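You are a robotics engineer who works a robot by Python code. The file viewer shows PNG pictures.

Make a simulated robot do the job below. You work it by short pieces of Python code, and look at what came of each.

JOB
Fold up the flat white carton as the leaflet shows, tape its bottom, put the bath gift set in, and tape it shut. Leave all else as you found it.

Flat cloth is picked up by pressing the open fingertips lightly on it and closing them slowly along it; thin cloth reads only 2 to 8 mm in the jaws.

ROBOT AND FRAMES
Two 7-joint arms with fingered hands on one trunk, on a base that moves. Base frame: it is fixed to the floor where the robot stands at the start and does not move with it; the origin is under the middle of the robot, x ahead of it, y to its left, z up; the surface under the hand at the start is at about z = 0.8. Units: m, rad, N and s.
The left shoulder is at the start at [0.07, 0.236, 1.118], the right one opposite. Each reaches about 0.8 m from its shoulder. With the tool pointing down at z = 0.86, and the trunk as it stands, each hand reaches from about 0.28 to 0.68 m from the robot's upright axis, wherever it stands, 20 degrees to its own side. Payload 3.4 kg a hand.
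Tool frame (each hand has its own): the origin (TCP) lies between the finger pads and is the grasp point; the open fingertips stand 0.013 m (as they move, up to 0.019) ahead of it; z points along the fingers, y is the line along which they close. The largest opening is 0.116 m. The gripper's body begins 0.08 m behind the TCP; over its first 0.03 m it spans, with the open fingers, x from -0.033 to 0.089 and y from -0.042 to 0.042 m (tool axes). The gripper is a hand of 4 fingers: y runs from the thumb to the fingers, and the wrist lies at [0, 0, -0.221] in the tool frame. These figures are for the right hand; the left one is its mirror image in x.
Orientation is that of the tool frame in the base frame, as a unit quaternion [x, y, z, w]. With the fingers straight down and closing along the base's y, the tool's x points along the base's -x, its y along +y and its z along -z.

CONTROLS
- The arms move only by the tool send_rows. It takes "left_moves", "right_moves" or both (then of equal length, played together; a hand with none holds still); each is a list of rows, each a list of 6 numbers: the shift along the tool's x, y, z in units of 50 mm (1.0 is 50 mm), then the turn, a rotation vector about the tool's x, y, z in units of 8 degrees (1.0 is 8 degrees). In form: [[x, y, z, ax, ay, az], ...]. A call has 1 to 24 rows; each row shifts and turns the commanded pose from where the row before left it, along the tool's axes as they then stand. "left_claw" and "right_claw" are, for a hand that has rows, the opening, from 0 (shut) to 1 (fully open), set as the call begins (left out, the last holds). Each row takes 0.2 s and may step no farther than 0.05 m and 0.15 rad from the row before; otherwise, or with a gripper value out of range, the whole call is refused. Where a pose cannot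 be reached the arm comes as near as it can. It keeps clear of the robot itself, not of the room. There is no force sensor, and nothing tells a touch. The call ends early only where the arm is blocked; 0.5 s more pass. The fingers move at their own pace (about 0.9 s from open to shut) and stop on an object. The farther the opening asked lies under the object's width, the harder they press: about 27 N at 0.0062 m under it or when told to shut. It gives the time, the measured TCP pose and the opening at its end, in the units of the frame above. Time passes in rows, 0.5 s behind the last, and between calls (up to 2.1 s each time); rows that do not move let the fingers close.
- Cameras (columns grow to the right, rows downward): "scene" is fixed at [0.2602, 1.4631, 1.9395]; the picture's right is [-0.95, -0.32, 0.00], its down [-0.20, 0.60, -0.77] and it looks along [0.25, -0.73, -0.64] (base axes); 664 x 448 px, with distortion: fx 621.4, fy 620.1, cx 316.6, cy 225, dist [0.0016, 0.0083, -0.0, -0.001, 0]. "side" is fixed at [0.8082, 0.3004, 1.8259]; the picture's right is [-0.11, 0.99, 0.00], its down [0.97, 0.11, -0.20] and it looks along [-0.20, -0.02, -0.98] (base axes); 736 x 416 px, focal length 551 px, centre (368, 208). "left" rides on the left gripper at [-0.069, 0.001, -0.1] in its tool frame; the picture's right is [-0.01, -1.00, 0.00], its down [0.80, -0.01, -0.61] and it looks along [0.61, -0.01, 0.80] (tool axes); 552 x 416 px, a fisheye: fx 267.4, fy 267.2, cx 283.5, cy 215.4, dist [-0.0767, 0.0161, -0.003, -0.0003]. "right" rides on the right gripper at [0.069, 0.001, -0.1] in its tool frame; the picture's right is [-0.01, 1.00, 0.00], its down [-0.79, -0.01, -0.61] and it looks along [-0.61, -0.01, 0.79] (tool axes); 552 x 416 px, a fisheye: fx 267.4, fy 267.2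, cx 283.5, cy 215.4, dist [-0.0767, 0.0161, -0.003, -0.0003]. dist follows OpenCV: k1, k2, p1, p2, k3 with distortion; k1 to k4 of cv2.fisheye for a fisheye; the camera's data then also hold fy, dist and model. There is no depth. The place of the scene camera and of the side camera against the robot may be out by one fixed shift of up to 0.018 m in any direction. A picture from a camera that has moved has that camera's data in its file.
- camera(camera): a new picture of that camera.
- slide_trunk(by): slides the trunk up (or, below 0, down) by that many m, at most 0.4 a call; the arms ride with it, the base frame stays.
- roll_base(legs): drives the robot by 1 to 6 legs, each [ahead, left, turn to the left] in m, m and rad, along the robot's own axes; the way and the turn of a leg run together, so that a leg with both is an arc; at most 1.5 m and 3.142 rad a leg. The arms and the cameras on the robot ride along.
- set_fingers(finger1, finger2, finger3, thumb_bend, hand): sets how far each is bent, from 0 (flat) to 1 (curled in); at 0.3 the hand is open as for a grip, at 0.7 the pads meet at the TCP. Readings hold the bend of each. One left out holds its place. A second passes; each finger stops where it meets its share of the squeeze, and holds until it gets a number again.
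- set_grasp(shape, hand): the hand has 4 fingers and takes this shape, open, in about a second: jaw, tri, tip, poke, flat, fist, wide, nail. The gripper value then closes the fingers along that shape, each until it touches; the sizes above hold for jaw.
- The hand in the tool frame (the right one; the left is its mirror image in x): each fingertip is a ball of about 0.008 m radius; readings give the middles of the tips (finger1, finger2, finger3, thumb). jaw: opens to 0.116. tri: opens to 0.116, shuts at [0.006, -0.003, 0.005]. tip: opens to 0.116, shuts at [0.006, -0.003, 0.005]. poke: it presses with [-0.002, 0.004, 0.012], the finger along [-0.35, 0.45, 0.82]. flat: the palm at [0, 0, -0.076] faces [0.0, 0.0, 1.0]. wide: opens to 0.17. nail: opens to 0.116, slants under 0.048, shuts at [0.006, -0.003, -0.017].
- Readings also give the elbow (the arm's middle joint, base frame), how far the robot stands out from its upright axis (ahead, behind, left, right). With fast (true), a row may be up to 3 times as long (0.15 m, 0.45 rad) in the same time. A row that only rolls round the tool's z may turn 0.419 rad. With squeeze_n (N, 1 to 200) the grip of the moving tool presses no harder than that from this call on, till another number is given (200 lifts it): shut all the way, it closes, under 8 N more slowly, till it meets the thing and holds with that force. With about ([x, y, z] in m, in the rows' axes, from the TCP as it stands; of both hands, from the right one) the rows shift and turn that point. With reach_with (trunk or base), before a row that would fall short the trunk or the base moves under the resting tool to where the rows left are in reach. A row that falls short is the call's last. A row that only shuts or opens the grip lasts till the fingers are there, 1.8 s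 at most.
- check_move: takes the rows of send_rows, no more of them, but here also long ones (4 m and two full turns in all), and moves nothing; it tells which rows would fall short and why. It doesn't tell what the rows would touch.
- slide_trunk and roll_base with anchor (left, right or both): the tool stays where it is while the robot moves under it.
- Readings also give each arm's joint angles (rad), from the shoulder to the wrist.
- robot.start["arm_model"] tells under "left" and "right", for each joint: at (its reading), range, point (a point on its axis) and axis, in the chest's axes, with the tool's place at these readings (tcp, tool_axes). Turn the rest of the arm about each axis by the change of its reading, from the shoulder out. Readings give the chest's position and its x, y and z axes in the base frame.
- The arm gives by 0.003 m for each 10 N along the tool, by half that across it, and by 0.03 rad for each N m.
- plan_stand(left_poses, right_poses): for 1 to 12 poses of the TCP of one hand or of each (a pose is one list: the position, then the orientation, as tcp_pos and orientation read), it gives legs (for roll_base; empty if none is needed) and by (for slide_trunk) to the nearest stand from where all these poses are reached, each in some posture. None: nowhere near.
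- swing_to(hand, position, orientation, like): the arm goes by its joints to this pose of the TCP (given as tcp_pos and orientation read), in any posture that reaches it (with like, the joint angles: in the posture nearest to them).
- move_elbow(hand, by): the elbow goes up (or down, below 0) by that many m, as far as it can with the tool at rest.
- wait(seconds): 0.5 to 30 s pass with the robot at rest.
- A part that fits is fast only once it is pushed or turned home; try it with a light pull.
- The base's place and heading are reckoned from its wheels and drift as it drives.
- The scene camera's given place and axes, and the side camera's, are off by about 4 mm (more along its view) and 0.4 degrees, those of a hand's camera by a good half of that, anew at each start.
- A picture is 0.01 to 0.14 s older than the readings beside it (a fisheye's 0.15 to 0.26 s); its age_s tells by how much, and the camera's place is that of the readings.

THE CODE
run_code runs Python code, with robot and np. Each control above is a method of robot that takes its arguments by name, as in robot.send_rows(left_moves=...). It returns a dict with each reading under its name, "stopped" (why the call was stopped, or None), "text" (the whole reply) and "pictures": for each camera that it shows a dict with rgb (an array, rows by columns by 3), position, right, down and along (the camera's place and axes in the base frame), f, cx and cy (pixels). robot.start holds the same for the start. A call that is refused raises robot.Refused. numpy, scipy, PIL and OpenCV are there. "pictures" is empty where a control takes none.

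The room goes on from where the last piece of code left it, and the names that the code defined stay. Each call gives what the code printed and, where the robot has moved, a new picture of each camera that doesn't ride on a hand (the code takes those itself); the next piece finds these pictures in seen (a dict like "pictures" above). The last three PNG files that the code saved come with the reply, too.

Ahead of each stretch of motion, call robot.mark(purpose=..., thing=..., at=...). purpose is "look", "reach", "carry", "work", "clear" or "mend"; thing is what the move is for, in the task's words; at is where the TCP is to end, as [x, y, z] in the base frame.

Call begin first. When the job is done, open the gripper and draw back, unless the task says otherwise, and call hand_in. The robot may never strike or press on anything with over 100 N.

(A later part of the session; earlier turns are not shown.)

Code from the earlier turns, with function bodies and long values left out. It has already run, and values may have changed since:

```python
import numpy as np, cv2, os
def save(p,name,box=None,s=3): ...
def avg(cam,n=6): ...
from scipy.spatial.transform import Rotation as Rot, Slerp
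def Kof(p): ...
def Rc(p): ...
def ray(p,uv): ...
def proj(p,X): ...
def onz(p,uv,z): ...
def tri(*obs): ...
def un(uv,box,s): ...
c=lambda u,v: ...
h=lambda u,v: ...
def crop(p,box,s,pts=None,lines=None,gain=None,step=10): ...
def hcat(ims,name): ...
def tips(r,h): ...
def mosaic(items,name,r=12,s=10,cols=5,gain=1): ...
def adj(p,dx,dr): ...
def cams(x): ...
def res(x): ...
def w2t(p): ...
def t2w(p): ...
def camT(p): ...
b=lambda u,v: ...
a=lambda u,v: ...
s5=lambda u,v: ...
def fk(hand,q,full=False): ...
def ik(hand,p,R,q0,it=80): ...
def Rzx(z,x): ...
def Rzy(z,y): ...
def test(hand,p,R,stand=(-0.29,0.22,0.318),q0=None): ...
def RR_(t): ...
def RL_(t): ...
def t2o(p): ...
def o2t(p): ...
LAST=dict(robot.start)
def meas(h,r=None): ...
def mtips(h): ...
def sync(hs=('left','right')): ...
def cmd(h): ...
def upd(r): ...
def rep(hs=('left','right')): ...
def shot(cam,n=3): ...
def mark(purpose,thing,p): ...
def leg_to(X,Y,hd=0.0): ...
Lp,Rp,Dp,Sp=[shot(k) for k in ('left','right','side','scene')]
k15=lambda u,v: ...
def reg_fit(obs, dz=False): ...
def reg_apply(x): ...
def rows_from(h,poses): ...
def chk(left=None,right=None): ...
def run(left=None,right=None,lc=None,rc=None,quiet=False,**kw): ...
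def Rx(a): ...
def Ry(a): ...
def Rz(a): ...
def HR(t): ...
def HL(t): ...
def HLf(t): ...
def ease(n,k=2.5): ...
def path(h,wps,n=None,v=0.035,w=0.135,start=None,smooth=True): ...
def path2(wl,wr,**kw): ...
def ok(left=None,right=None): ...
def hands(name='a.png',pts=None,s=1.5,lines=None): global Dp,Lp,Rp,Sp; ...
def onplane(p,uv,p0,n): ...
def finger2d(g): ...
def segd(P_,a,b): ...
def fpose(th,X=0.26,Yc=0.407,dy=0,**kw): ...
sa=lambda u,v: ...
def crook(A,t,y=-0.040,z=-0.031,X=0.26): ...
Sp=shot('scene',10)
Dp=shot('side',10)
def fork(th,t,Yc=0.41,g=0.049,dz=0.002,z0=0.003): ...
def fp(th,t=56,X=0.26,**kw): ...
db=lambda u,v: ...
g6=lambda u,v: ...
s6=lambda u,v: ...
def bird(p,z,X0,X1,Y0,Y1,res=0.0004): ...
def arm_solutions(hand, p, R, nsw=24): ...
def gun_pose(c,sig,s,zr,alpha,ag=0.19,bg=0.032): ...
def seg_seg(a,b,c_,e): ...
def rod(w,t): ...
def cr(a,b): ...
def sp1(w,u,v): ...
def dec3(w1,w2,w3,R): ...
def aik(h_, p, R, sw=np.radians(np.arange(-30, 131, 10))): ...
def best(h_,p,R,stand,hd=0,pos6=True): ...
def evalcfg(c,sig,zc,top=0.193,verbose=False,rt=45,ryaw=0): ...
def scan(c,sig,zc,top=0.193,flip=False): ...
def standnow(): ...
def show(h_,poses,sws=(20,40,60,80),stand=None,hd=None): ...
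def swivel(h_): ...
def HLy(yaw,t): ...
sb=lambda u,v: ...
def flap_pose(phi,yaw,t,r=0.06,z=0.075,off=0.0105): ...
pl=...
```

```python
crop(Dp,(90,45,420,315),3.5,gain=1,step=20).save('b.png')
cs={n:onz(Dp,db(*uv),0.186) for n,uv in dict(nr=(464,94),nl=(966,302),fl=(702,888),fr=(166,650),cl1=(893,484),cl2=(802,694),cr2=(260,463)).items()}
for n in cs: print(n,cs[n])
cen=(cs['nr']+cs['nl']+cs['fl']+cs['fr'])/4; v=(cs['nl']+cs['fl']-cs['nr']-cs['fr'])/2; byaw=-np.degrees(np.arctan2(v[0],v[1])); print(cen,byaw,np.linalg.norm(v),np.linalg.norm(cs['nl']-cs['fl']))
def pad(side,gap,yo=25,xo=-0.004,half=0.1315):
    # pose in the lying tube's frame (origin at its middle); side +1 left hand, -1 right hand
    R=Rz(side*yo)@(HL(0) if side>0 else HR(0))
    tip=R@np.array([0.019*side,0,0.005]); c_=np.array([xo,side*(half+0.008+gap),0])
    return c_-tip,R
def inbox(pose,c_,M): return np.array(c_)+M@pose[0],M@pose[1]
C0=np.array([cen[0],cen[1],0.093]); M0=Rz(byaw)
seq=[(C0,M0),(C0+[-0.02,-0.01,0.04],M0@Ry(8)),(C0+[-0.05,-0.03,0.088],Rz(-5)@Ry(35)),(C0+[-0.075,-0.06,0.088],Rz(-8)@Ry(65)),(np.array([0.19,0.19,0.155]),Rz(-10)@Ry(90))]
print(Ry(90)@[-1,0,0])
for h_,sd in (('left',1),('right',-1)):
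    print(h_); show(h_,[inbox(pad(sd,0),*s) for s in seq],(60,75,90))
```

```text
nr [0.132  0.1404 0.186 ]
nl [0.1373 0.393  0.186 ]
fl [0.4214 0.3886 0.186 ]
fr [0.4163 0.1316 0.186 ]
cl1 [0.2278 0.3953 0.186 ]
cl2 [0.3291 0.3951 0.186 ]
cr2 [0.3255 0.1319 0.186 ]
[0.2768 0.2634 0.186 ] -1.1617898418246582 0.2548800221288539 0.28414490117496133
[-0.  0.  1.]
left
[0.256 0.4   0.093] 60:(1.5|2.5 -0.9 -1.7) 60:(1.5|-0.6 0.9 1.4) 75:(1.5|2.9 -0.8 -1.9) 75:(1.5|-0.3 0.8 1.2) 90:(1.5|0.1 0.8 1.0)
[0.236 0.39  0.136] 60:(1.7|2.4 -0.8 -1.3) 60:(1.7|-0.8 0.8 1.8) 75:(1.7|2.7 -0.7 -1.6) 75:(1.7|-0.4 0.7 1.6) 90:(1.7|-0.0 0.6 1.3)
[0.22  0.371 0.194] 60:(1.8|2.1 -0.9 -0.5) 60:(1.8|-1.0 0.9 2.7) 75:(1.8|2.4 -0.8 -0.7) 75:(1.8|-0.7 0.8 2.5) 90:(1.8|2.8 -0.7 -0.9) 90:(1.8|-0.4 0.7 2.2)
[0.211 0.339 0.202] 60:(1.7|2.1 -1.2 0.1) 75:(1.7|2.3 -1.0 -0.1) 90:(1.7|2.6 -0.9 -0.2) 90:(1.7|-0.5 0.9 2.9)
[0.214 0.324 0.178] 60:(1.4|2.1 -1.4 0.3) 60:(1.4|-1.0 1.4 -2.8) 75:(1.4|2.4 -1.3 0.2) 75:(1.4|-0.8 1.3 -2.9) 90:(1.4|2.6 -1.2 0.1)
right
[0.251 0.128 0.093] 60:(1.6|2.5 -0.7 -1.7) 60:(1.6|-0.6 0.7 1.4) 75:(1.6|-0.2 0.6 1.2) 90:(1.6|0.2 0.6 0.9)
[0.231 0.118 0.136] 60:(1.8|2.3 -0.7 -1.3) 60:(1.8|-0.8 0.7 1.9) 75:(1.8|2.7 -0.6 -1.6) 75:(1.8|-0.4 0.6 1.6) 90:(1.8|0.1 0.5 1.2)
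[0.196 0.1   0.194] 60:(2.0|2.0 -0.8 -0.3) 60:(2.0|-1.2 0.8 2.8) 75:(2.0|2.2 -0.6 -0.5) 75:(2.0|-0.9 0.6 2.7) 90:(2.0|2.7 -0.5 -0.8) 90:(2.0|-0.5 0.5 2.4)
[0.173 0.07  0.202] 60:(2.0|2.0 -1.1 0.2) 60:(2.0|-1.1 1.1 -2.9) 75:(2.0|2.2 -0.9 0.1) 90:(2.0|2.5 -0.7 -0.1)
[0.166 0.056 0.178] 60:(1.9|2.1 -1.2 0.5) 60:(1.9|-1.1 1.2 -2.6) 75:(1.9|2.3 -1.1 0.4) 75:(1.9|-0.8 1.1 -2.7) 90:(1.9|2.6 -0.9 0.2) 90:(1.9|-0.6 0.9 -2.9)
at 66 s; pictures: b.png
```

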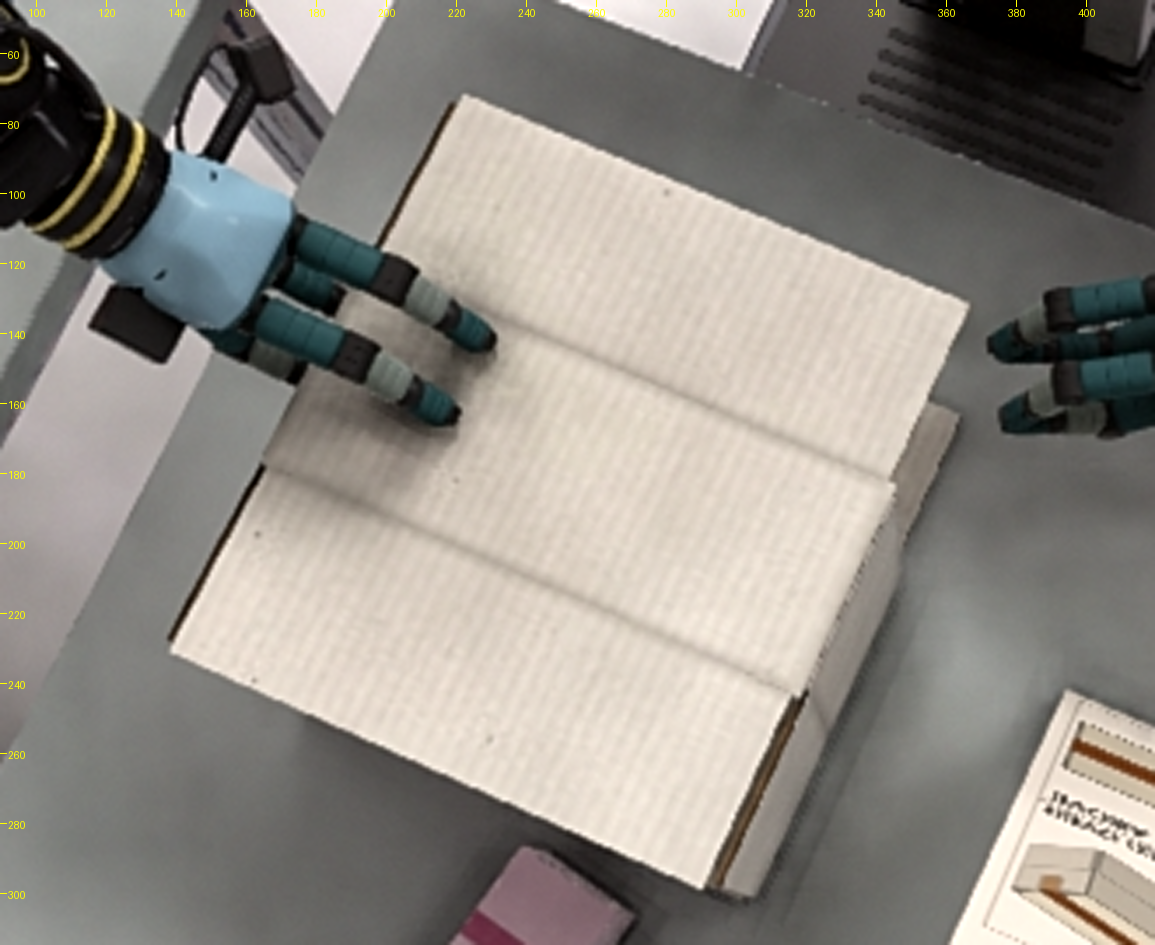

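```python
def pad(side,gap,xo=-0.004,zo=0.021,half=0.1317):
    R=Ry(-90)@(HL(25) if side>0 else HR(25))
    tp_=np.array([[0,sy*0.005,0.004] for sy in (-1,1)])@R.T; tip=tp_[(side*tp_[:,1]).argmin()]
    return np.array([xo,side*(half+0.008+gap),zo])-tip,R
for h_,sd in (('left',1),('right',-1)):
    print(h_); show(h_,[inbox(pad(sd,0),*s) for s in seq],(60,75,90))
gl,gr=inbox(pad(1,0.012),C0,M0),inbox(pad(-1,0.012),C0,M0)
def mid(R1,R2,f): return Slerp([0,1],Rot.from_matrix(np.array([R1,R2])))(f).as_matrix()
p,R=cmd('right'); pL,RL=cmd('left')
wr=[(p+[0,-0.012,0.014],R),(p+[0,-0.06,0.02],mid(R,gr[1],0.2)),(np.array([0.265,0.075,0.15]),mid(R,gr[1],0.7)),gr]
wl=[(np.array([0.19,0.435,0.112]),mid(RL,gl[1],0.55)),(np.array([0.235,0.428,0.116]),gl[1]),gl]
pr=path('right',wr,v=0.02,w=0.12); pl=path('left',wl,n=len(pr))
print(len(pr))
if ok(pl,pr):
    mark('reach','opened carton, end walls',gl[0])
    run(pl[:6],pr[:6],quiet=True); run(pl[6:],pr[6:],rc=0.0)
    hands('c.png'); crop(Sp,(260,100,440,270),6,gain=1).save('a.png'); crop(Dp,(90,45,420,315),3.5,gain=1,step=20).save('b.png')
```

```text
left
[0.279 0.409 0.114] 60:(1.4|-0.6 0.9 -0.1) 75:(1.4|2.9 -0.8 2.9) 75:(1.4|-0.3 0.8 -0.3) 90:(1.4|0.1 0.8 -0.5)
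[0.261 0.399 0.154] 60:(1.6|2.4 -0.8 -2.9) 60:(1.6|-0.8 0.8 0.3) 75:(1.6|-0.4 0.7 0.1) 90:(1.6|-0.0 0.7 -0.2)
[0.251 0.377 0.199] 60:(1.7|2.2 -1.0 -2.1) 60:(1.7|-1.0 1.0 1.0) 75:(1.7|2.4 -0.8 -2.3) 75:(1.7|-0.7 0.8 0.9) 90:(1.7|2.8 -0.8 -2.5) 90:(1.7|-0.4 0.8 0.7)
[0.24  0.345 0.191] 60:(1.5|2.1 -1.2 -1.6) 60:(1.5|-1.0 1.2 1.6) 75:(1.5|2.4 -1.1 -1.7) 75:(1.5|-0.8 1.1 1.4) 90:(1.5|2.6 -1.0 -1.9) 90:(1.5|-0.5 1.0 1.3)
[0.236 0.33  0.156] 60:(1.3|2.1 -1.4 -1.3) 60:(1.3|-1.0 1.4 1.8) 75:(1.3|2.4 -1.3 -1.4) 75:(1.3|-0.8 1.3 1.7) 90:(1.3|2.6 -1.2 -1.5) 90:(1.3|-0.5 1.2 1.6)
right
[0.273 0.118 0.114] 60:(1.5|-0.6 0.7 -0.1) 75:(1.5|-0.2 0.7 -0.3) 90:(1.5|0.2 0.7 -0.6)
[0.256 0.108 0.154] 60:(1.7|2.3 -0.7 -2.8) 60:(1.7|-0.8 0.7 0.3) 75:(1.7|-0.4 0.6 0.1) 90:(1.7|0.0 0.6 -0.3)
[0.225 0.088 0.199] 60:(1.9|2.0 -0.8 -1.9) 60:(1.9|-1.1 0.8 1.2) 75:(1.9|2.3 -0.7 -2.1) 75:(1.9|-0.8 0.7 1.1) 90:(1.9|2.7 -0.5 -2.4) 90:(1.9|-0.4 0.5 0.8)
[0.2   0.057 0.191] 60:(1.9|2.0 -1.1 -1.4) 60:(1.9|-1.1 1.1 1.7) 75:(1.9|2.3 -0.9 -1.5) 75:(1.9|-0.9 0.9 1.6) 90:(1.9|2.6 -0.8 -1.7) 90:(1.9|-0.6 0.8 1.4)
[0.185 0.043 0.156] 60:(1.7|2.1 -1.3 -1.1) 60:(1.7|-1.1 1.3 2.0) 75:(1.7|2.3 -1.1 -1.2) 75:(1.7|-0.8 1.1 1.9) 90:(1.7|2.6 -1.0 -1.4) 90:(1.7|-0.6 1.0 1.7)
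17
left tcp [0.2785 0.4198 0.1148] err mm [-0.3 -1.1  0.8] rot deg [0.1 0.  0.1] gap 0.0001 q [ 0.47  0.84 -0.58  1.4  -0.57  0.92 -0.12] elbow [-0.11  0.67  0.16]
right tcp [0.2707 0.1069 0.1143] err mm [-1.7  0.8  0.3] rot deg [ 0.2 -0.1 -0. ] gap 0.0139 q [ 0.35  0.73 -0.46  1.54 -0.78  0.8   0.01] elbow [-0.12 -0.17  0.13]
t 70.7 stopped None base [-0.288  0.245] chest z 0.324
at 71 s; pictures: scene, side, c.png, a.png, b.png
```

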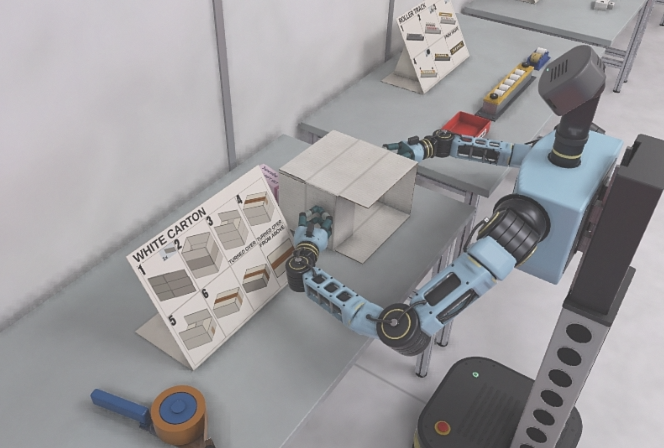

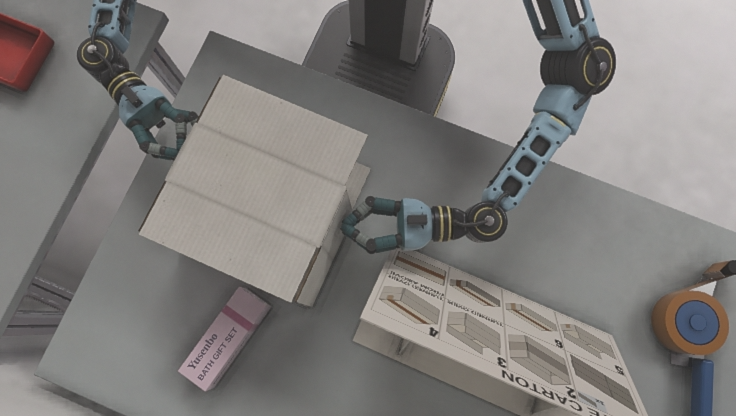

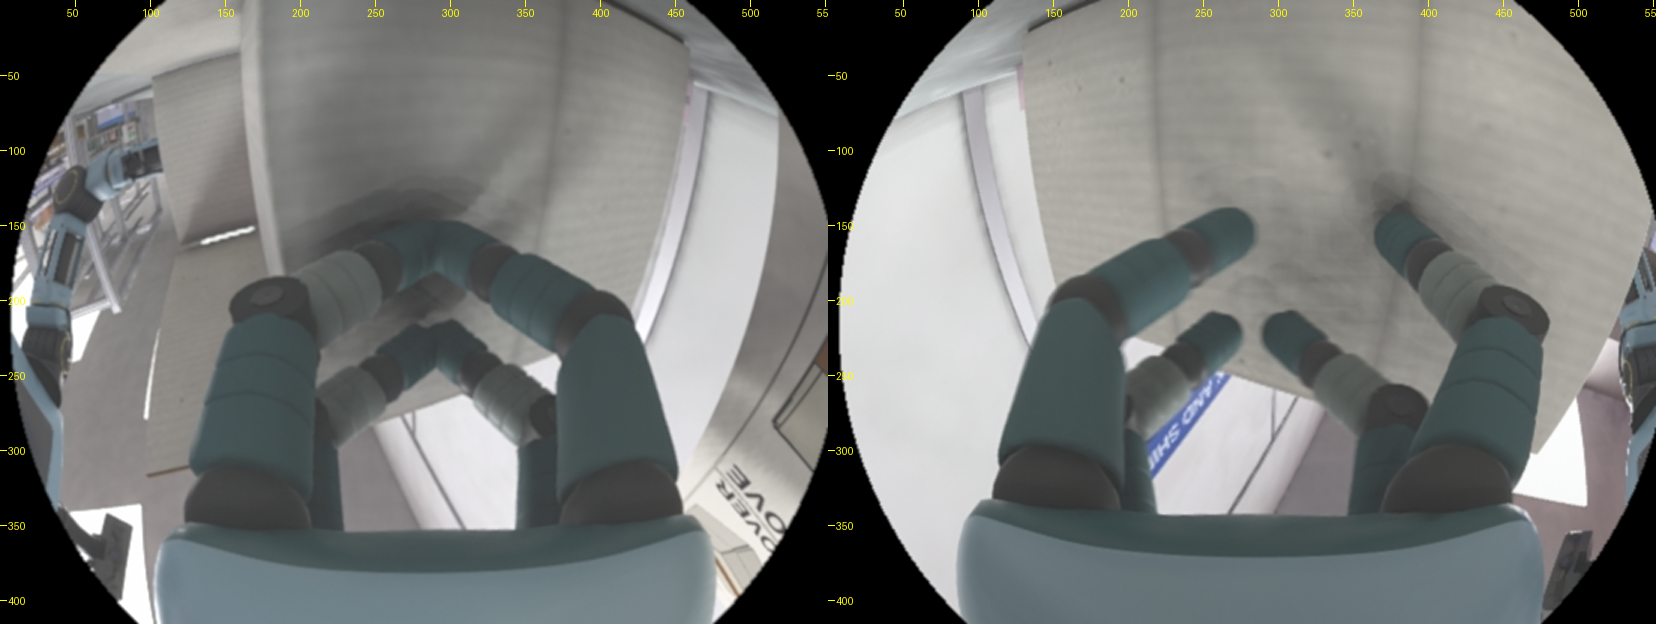

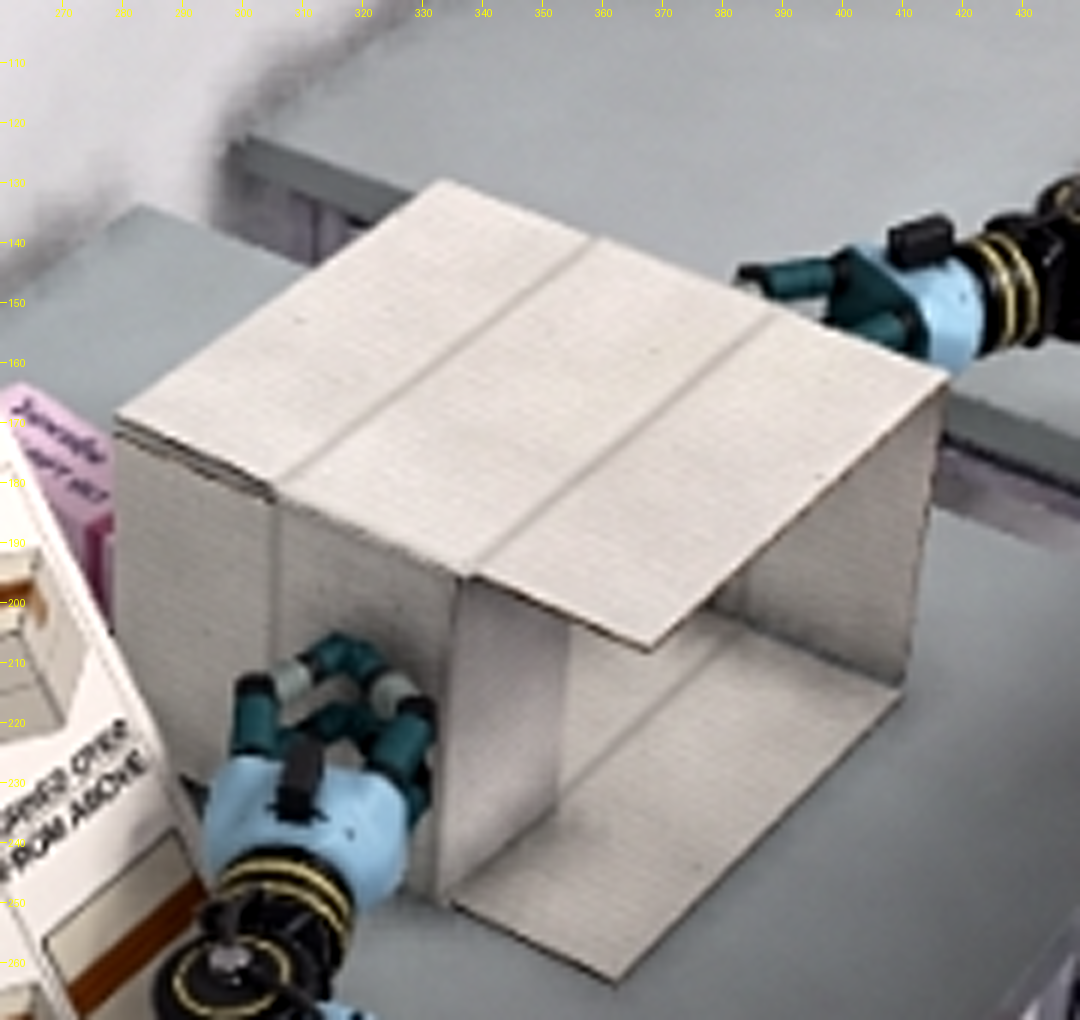

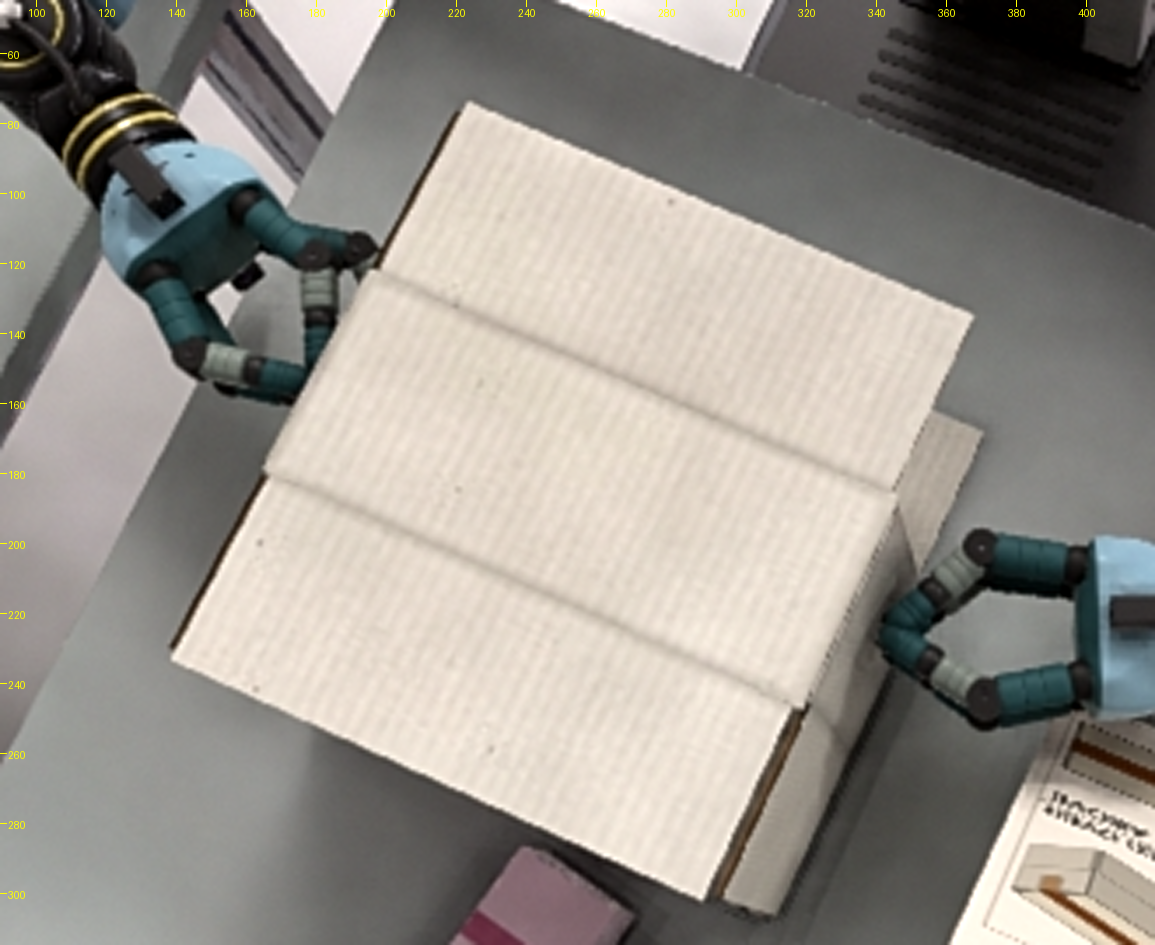

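```python
p,R=cmd('right'); pr=path('right',[(p+[0,-0.014,0],R)],n=3); pr+=[pr[-1]]*2
mark('mend','opened carton, end walls',pr[-1][0]); run(None,pr,rc=0.0)
hands('c.png'); print(LAST['right_fingertips'])
crop(Sp,(260,100,440,270),6,gain=1).save('a.png'); crop(Dp,(90,45,420,315),3.5,gain=1,step=20).save('b.png')
```

```text
right tcp [0.2699 0.0927 0.1146] err mm [-2.5  0.7  0.6] rot deg [ 0.1 -0.1  0.1] gap 0.0002 q [ 0.34  0.74 -0.43  1.52 -0.77  0.83  0.  ] elbow [-0.13 -0.17  0.13]
t 73.0 stopped None base [-0.288  0.245] chest z 0.324
[[0.0188, 0.0136, 0.0049], [-0.0191, 0.0067, 0.0059], [-0.0188, -0.0065, 0.0059], [0.0187, -0.0037, 0.0052]]
at 73 s; pictures: scene, side, c.png, a.png, b.png
```

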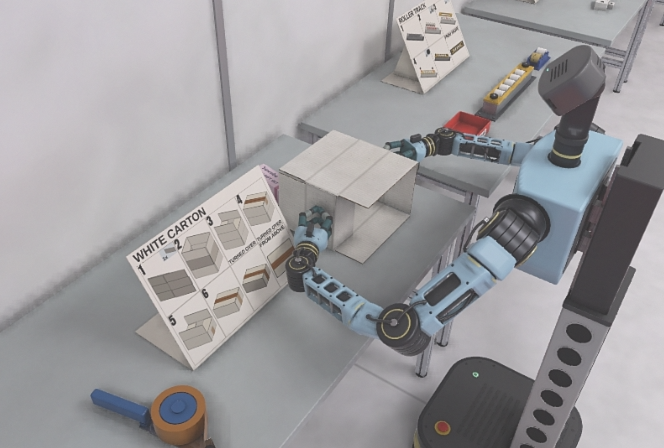

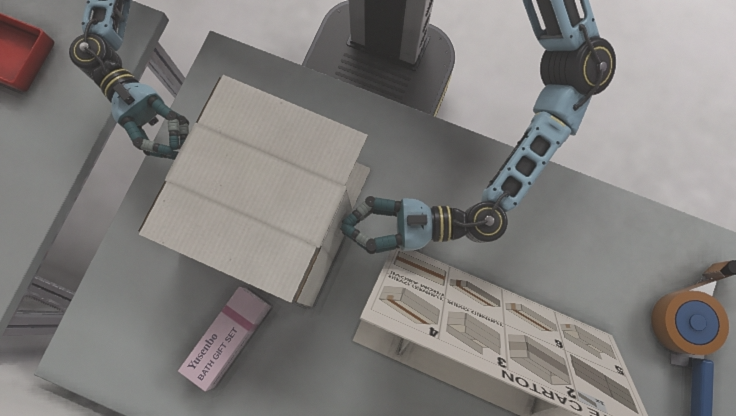

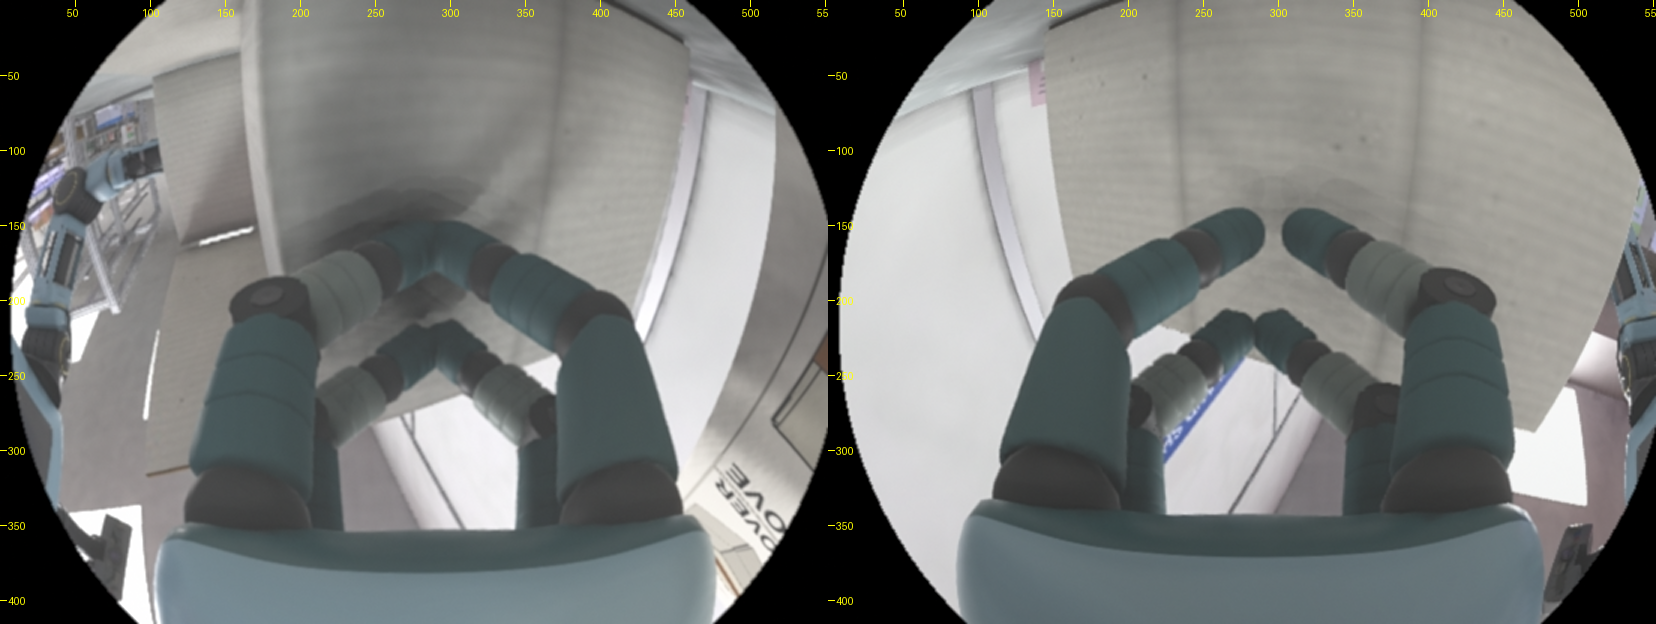

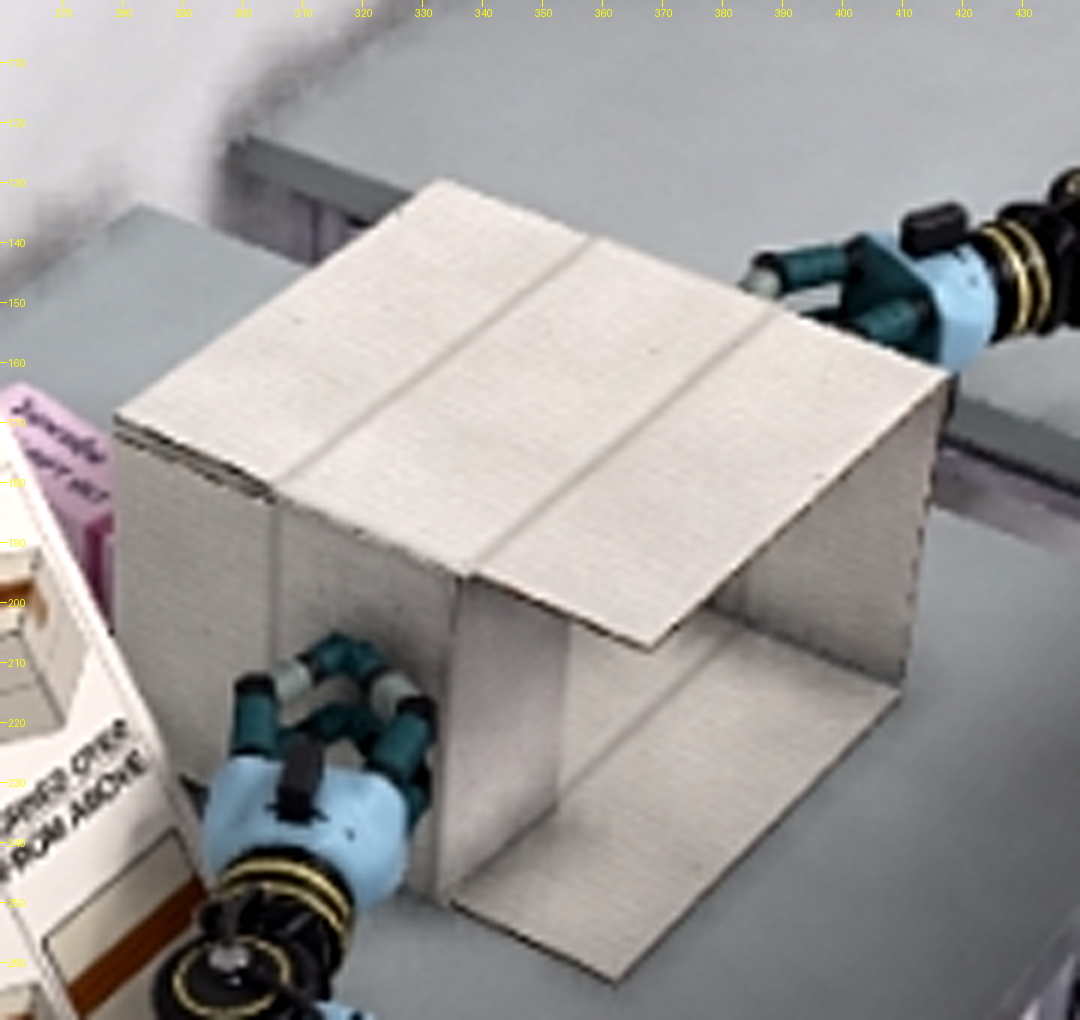

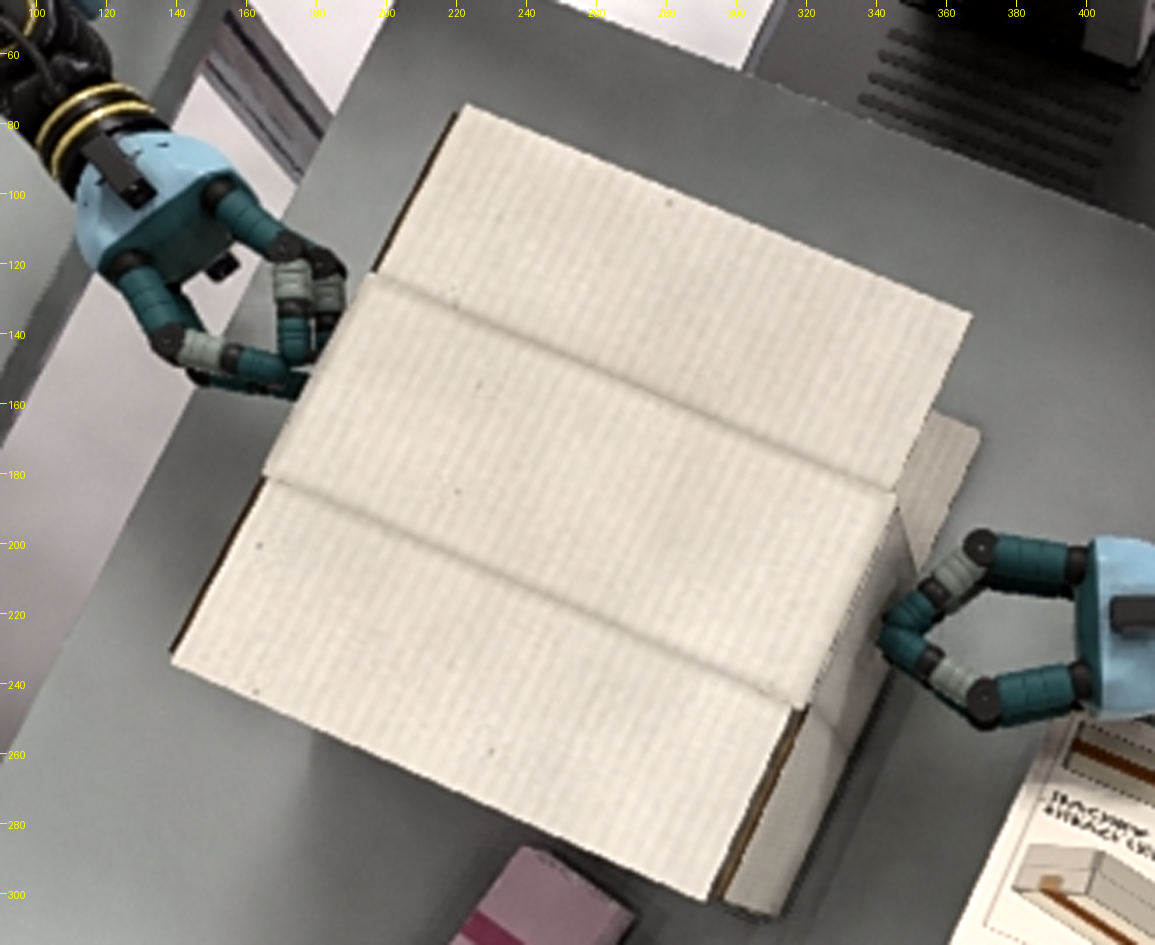

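```python
cs={n:onz(Dp,db(*uv),0.186) for n,uv in dict(nr=(467,103),nl=(972,314),fl=(706,901),fr=(170,663)).items()}
cb=(onz(Dp,db(982,431),0.003)+onz(Dp,db(779,917),0.003))/2
cen=sum(cs.values())/4; v=(cs['nl']+cs['fl']-cs['nr']-cs['fr'])/2; byaw=-np.degrees(np.arctan2(v[0],v[1])); sk=cb[1]-(cs['nl'][1]+cs['fl'][1])/2; print(cen,byaw,'skew',sk)
C0=np.array([cen[0],cen[1]+sk*0.38,0.093]); M0=Rz(byaw)
GL,GR=pad(1,-0.0045),pad(-1,-0.0045)
pl,pr=path2([inbox(pad(1,0.003),C0,M0),inbox(GL,C0,M0)],[inbox(pad(-1,0.003),C0,M0),inbox(GR,C0,M0)],v=0.006)
if ok(pl,pr):
    mark('reach','opened carton, end walls',pl[-1][0]); run(pl,pr); print(mtips('left'),mtips('right'))
```

```text
[0.2809 0.2674 0.186 ] -1.2271723093109497 skew 0.009743001378388627
left tcp [0.2833 0.4177 0.1149] err mm [0.6 5.7 0.9] rot deg [ 0.4 -0.   0.5] gap 0.0001 q [ 0.48  0.83 -0.59  1.39 -0.58  0.91 -0.11] elbow [-0.11  0.67  0.16]
right tcp [0.274  0.1258 0.115 ] err mm [-2.7 -4.4  1. ] rot deg [-0.1  0.  -0.2] gap 0.0002 q [ 0.38  0.7  -0.5   1.55 -0.82  0.76  0.03] elbow [-0.12 -0.16  0.13]
t 75.2 stopped None base [-0.288  0.245] chest z 0.324
[[0.2817 0.4137 0.0961]
 [0.2807 0.4141 0.134 ]
 [0.2906 0.4151 0.1338]
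 [0.2907 0.4171 0.0955]] [[0.27   0.1317 0.0958]
 [0.2722 0.1317 0.1334]
 [0.2803 0.1283 0.1345]
 [0.2779 0.1272 0.0954]]
at 75 s; pictures: scene, side
```

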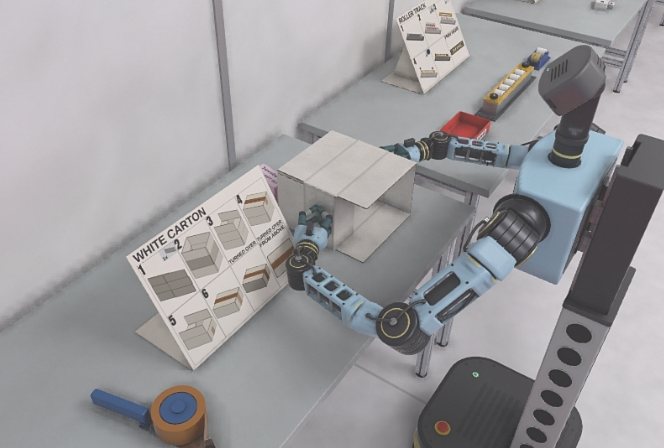

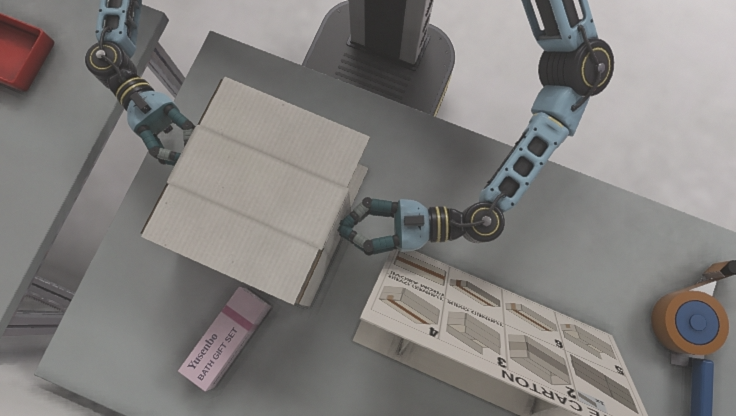

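```python
GL,GR=pad(1,-0.0038),pad(-1,-0.0038)
def boxpath(start,wps,**kw): return path('left',wps,start=start,**kw)
seq=[(C0+[-0.005,0,0.025],M0@Ry(3)),(C0+[-0.03,-0.015,0.07],Rz(-3)@Ry(20)),(C0+[-0.06,-0.035,0.092],Rz(-6)@Ry(48)),(C0+[-0.082,-0.06,0.085],Rz(-9)@Ry(76)),(np.array([0.19,0.2,0.154]),Rz(-10)@Ry(90))]
bp=boxpath((C0,M0),seq,v=0.018,w=0.08)
corn=np.array([[a,b,c_] for a in (-0.142,0.142) for b in (-0.132,0.132) for c_ in (-0.093,0.093)])
print(len(bp),np.round([(p+corn@R.T)[:,2].min() for p,R in bp],3),np.round([(p+corn@R.T)[:,0].max() for p,R in bp],3))
pl=[inbox(GL,*s) for s in bp]; pr=[inbox(GR,*s) for s in bp]
if ok(pl,pr):
    mark('carry','opened carton, stand it on end',pl[-1][0]); run(pl,pr); BX=bp[-1]
    hands('c.png'); crop(Sp,(290,110,470,290),6,gain=1).save('a.png'); crop(Dp,(110,0,440,270),3.5,gain=1,step=20).save('b.png')
```

```text
23 [0.003 0.011 0.019 0.023 0.027 0.028 0.026 0.024 0.022 0.021 0.02  0.018 0.016 0.015 0.014 0.014 0.015 0.016 0.018 0.017 0.014 0.013 0.012] [0.426 0.426 0.426 0.427 0.426 0.423 0.422 0.419 0.416 0.412 0.407 0.401 0.395 0.388 0.379 0.371 0.361 0.351 0.339 0.327 0.315 0.307 0.305]
left tcp [0.2365 0.3395 0.1552] err mm [1.2 3.7 0. ] rot deg [ 0.  -0.4  0.1] gap 0.0001 q [ 1.18  0.76 -1.17  1.28 -0.76  1.32  1.72] elbow [-0.02  0.65  0.25]
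right tcp [0.1825 0.0533 0.1558] err mm [-3.5 -3.6  0.6] rot deg [-0.1 -0.3  0. ] gap 0.0002 q [ 0.78  1.29 -0.88  1.81 -0.72  1.    1.82] elbow [-0.14 -0.25  0.27]
t 80.1 stopped None base [-0.288  0.245] chest z 0.323
at 80 s; pictures: scene, side, c.png, a.png, b.png
```

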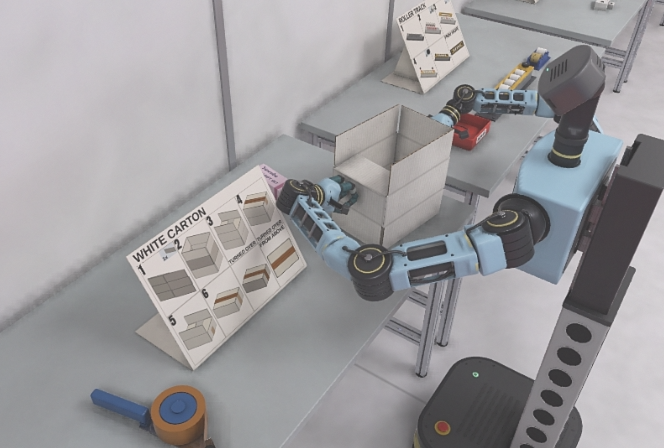

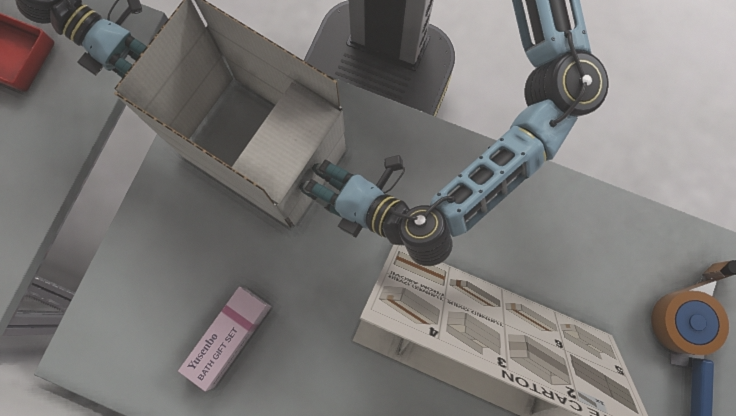

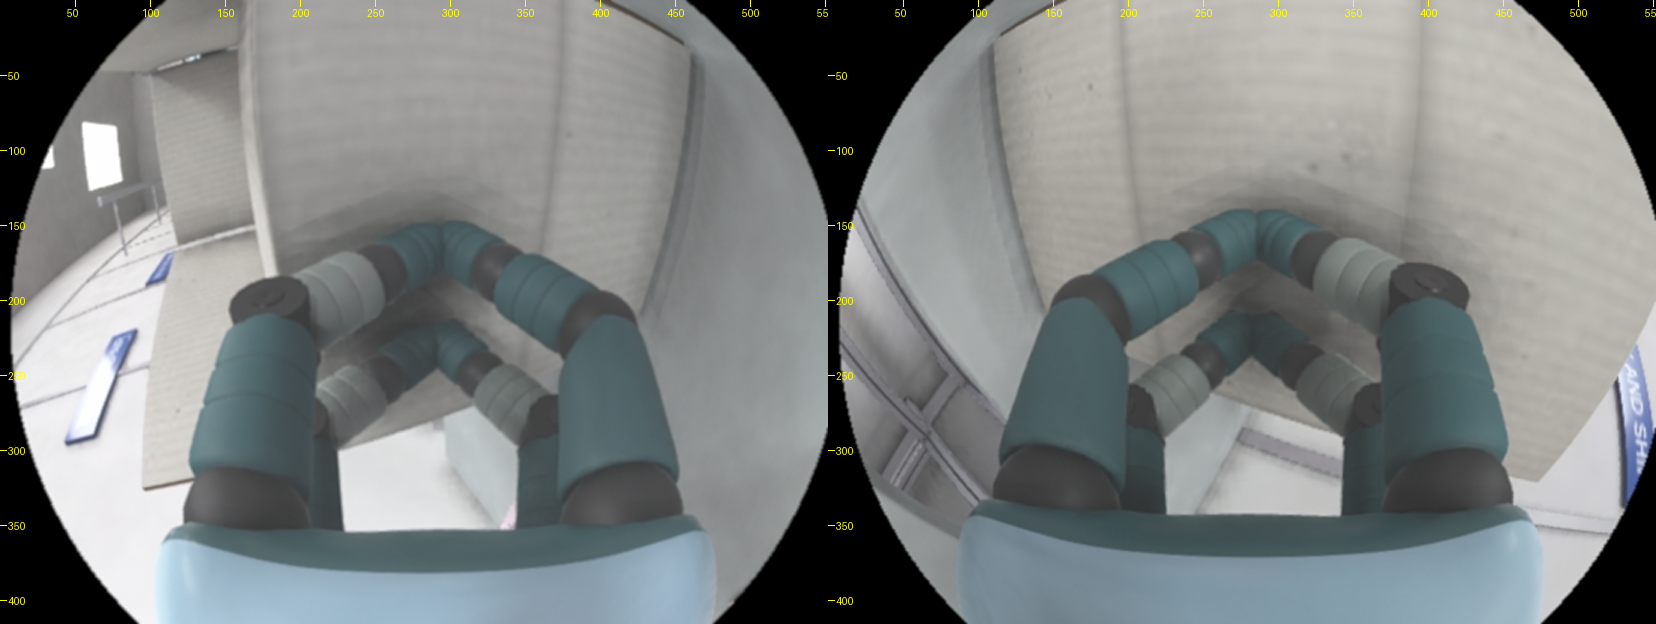

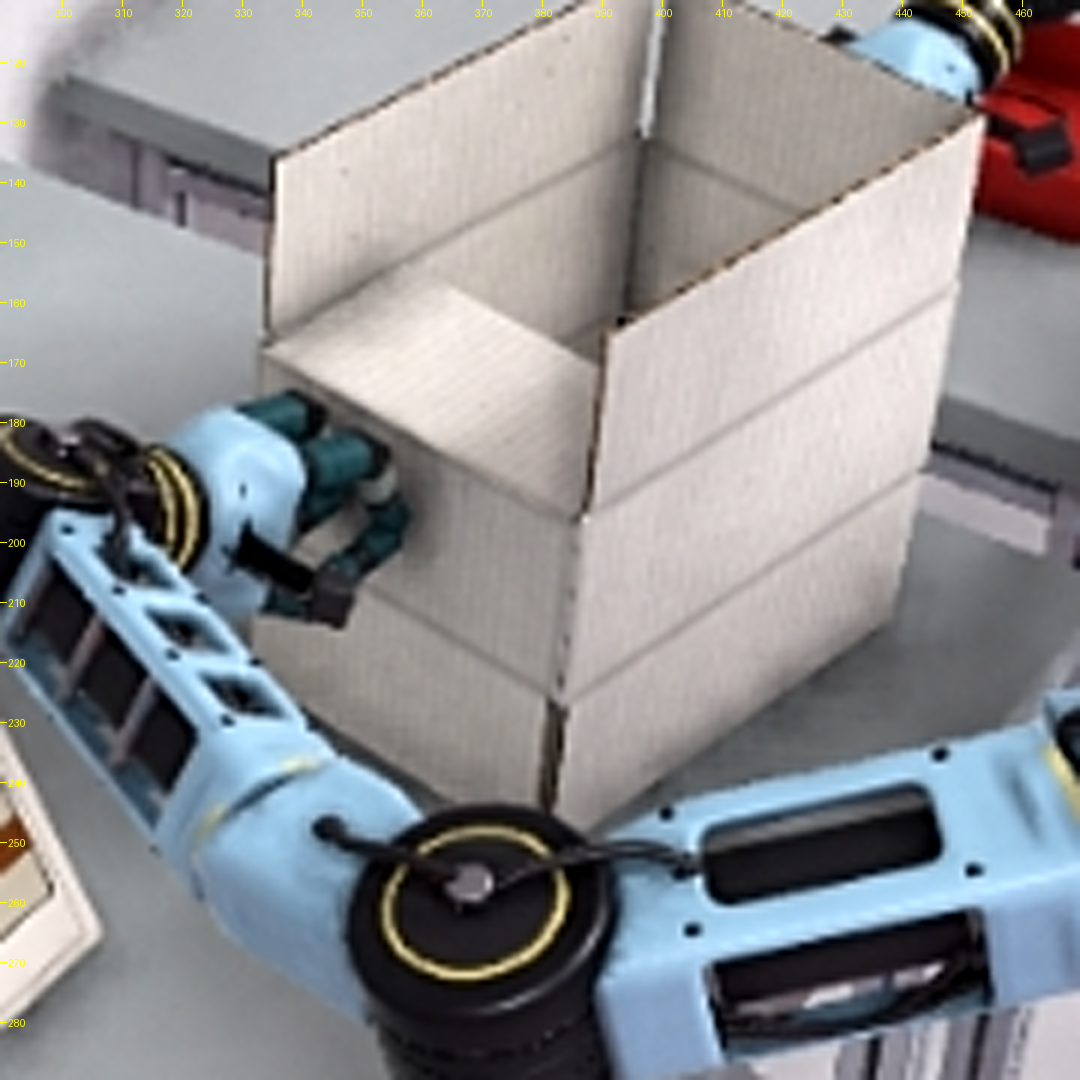

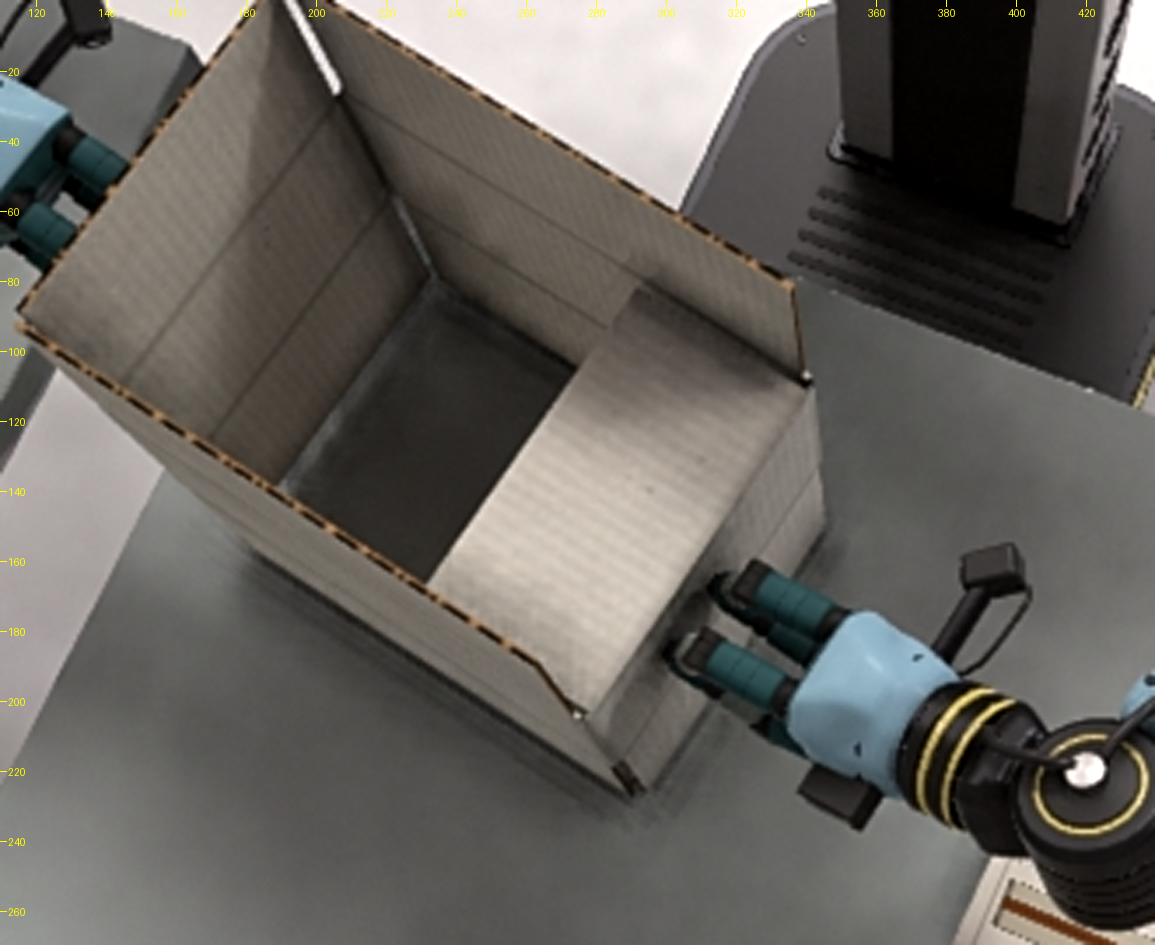

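```python
sb=lambda u,v:un((u,v),(290,110),6); db=lambda u,v:un((u,v),(110,0),3.5)
print('near-left top',tri((Sp,sb(610,330)),(Dp,db(793,286))))
print('far-left top',tri((Sp,sb(276,158)),(Dp,db(538,662))))
print('near-left hinge',tri((Sp,sb(587,515)),(Dp,db(807,378))))
print('far-left hinge',tri((Sp,sb(266,345)),(Dp,db(579,714))))
print('far-right top',tri((Sp,(397.5,104.5)),(Dp,db(20,318))))
print('flap tip far',tri((Sp,sb(418,272)),(Dp,db(398,623))))
print('bottom far-left',tri((Sp,sb(250,665)),(Dp,db(645,793))),onz(Dp,db(645,793),0.012))
print('bottom near-right',tri((Sp,sb(893,622)),(Dp,db(436,280))))
```

```text
near-left top (array([0.1189, 0.3409, 0.2904]), array([0.0003, 0.0003]))
far-left top (array([0.2997, 0.311 , 0.2921]), array([0.0001, 0.0001]))
near-left hinge (array([0.1204, 0.3428, 0.1978]), array([0.0004, 0.0004]))
far-left hinge (array([0.3006, 0.3118, 0.196 ]), array([0.0008, 0.0008]))
far-right top (array([0.2521, 0.0637, 0.2903]), array([0.0039, 0.0039]))
flap tip far (array([0.2878, 0.2137, 0.1851]), array([0.0048, 0.0048]))
bottom far-left (array([0.302 , 0.3176, 0.0153]), array([0.0001, 0.0001])) [0.3018 0.317  0.012 ]
bottom near-right (array([ 0.076 ,  0.0861, -0.0047]), array([0.0006, 0.0006]))
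at 80 s; pictures: none, as the robot has not moved
```

```python
BX2=(BX[0]+[0,0,-0.0105],BX[1])
bp=boxpath(BX,[BX2],n=4)
mark('carry','opened carton, stand it on end',inbox(GL,*BX2)[0]); run([inbox(GL,*s) for s in bp],[inbox(GR,*s) for s in bp])
pl,pr=path2([inbox(pad(1,0.004),*BX2),inbox(pad(1,0.035),*BX2)],[inbox(pad(-1,0.004),*BX2),inbox(pad(-1,0.035),*BX2)],v=0.012)
mark('clear','opened carton',pl[-1][0]); run(pl,pr)
def trunk(by,**kw):
    z0=LAST['chest position'][2]; r=upd(robot.slide_trunk(by=by,**kw)); sync(); rep(); return r
mark('reach','flaps of the carton',cmd('right')[0]+[0,0,0.13]); trunk(0.13)
hands('c.png'); crop(Sp,(290,90,470,270),6,gain=1).save('a.png'); crop(Dp,(100,0,430,270),3.5,gain=1,step=20).save('b.png')
```

```text
left tcp [0.2346 0.3412 0.1459] err mm [-0.7  5.3  1.2] rot deg [-0.  -0.2  0.1] gap 0.0001 q [ 1.16  0.76 -1.18  1.27 -0.77  1.32  1.7 ] elbow [-0.02  0.64  0.25]
right tcp [0.1839 0.0525 0.1469] err mm [-2.1 -4.4  2.2] rot deg [ 0.  -0.4  0.1] gap 0.0002 q [ 0.77  1.28 -0.89  1.79 -0.72  1.    1.8 ] elbow [-0.14 -0.25  0.26]
t 81.5 stopped None base [-0.288  0.245] chest z 0.323
left tcp [0.2427 0.3728 0.1429] err mm [ 0.7 -1.2 -1.8] rot deg [-0.  -0.2  0.1] gap 0.0001 q [ 1.16  0.78 -1.16  1.19 -0.75  1.4   1.64] elbow [-0.02  0.65  0.25]
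right tcp [0.1772 0.019  0.1437] err mm [-2.2  0.4 -1. ] rot deg [ 0.  -0.4  0.1] gap 0.0002 q [ 0.72  1.35 -0.86  1.76 -0.64  1.05  1.71] elbow [-0.16 -0.25  0.27]
t 83.2 stopped None base [-0.288  0.245] chest z 0.323
left tcp [0.2415 0.3738 0.2726] err mm [0. 0. 0.] rot deg [0. 0. 0.] gap 0.0001 q [ 1.17  0.78 -1.17  1.19 -0.74  1.4   1.64] elbow [-0.02  0.65  0.38]
right tcp [0.1774 0.0183 0.2757] err mm [0. 0. 0.] rot deg [0. 0. 0.] gap 0.0002 q [ 0.74  1.35 -0.89  1.76 -0.63  1.05  1.7 ] elbow [-0.16 -0.25  0.4 ]
t 85.4 stopped None base [-0.288  0.245] chest z 0.452
at 85 s; pictures: scene, side, c.png, a.png, b.png
```

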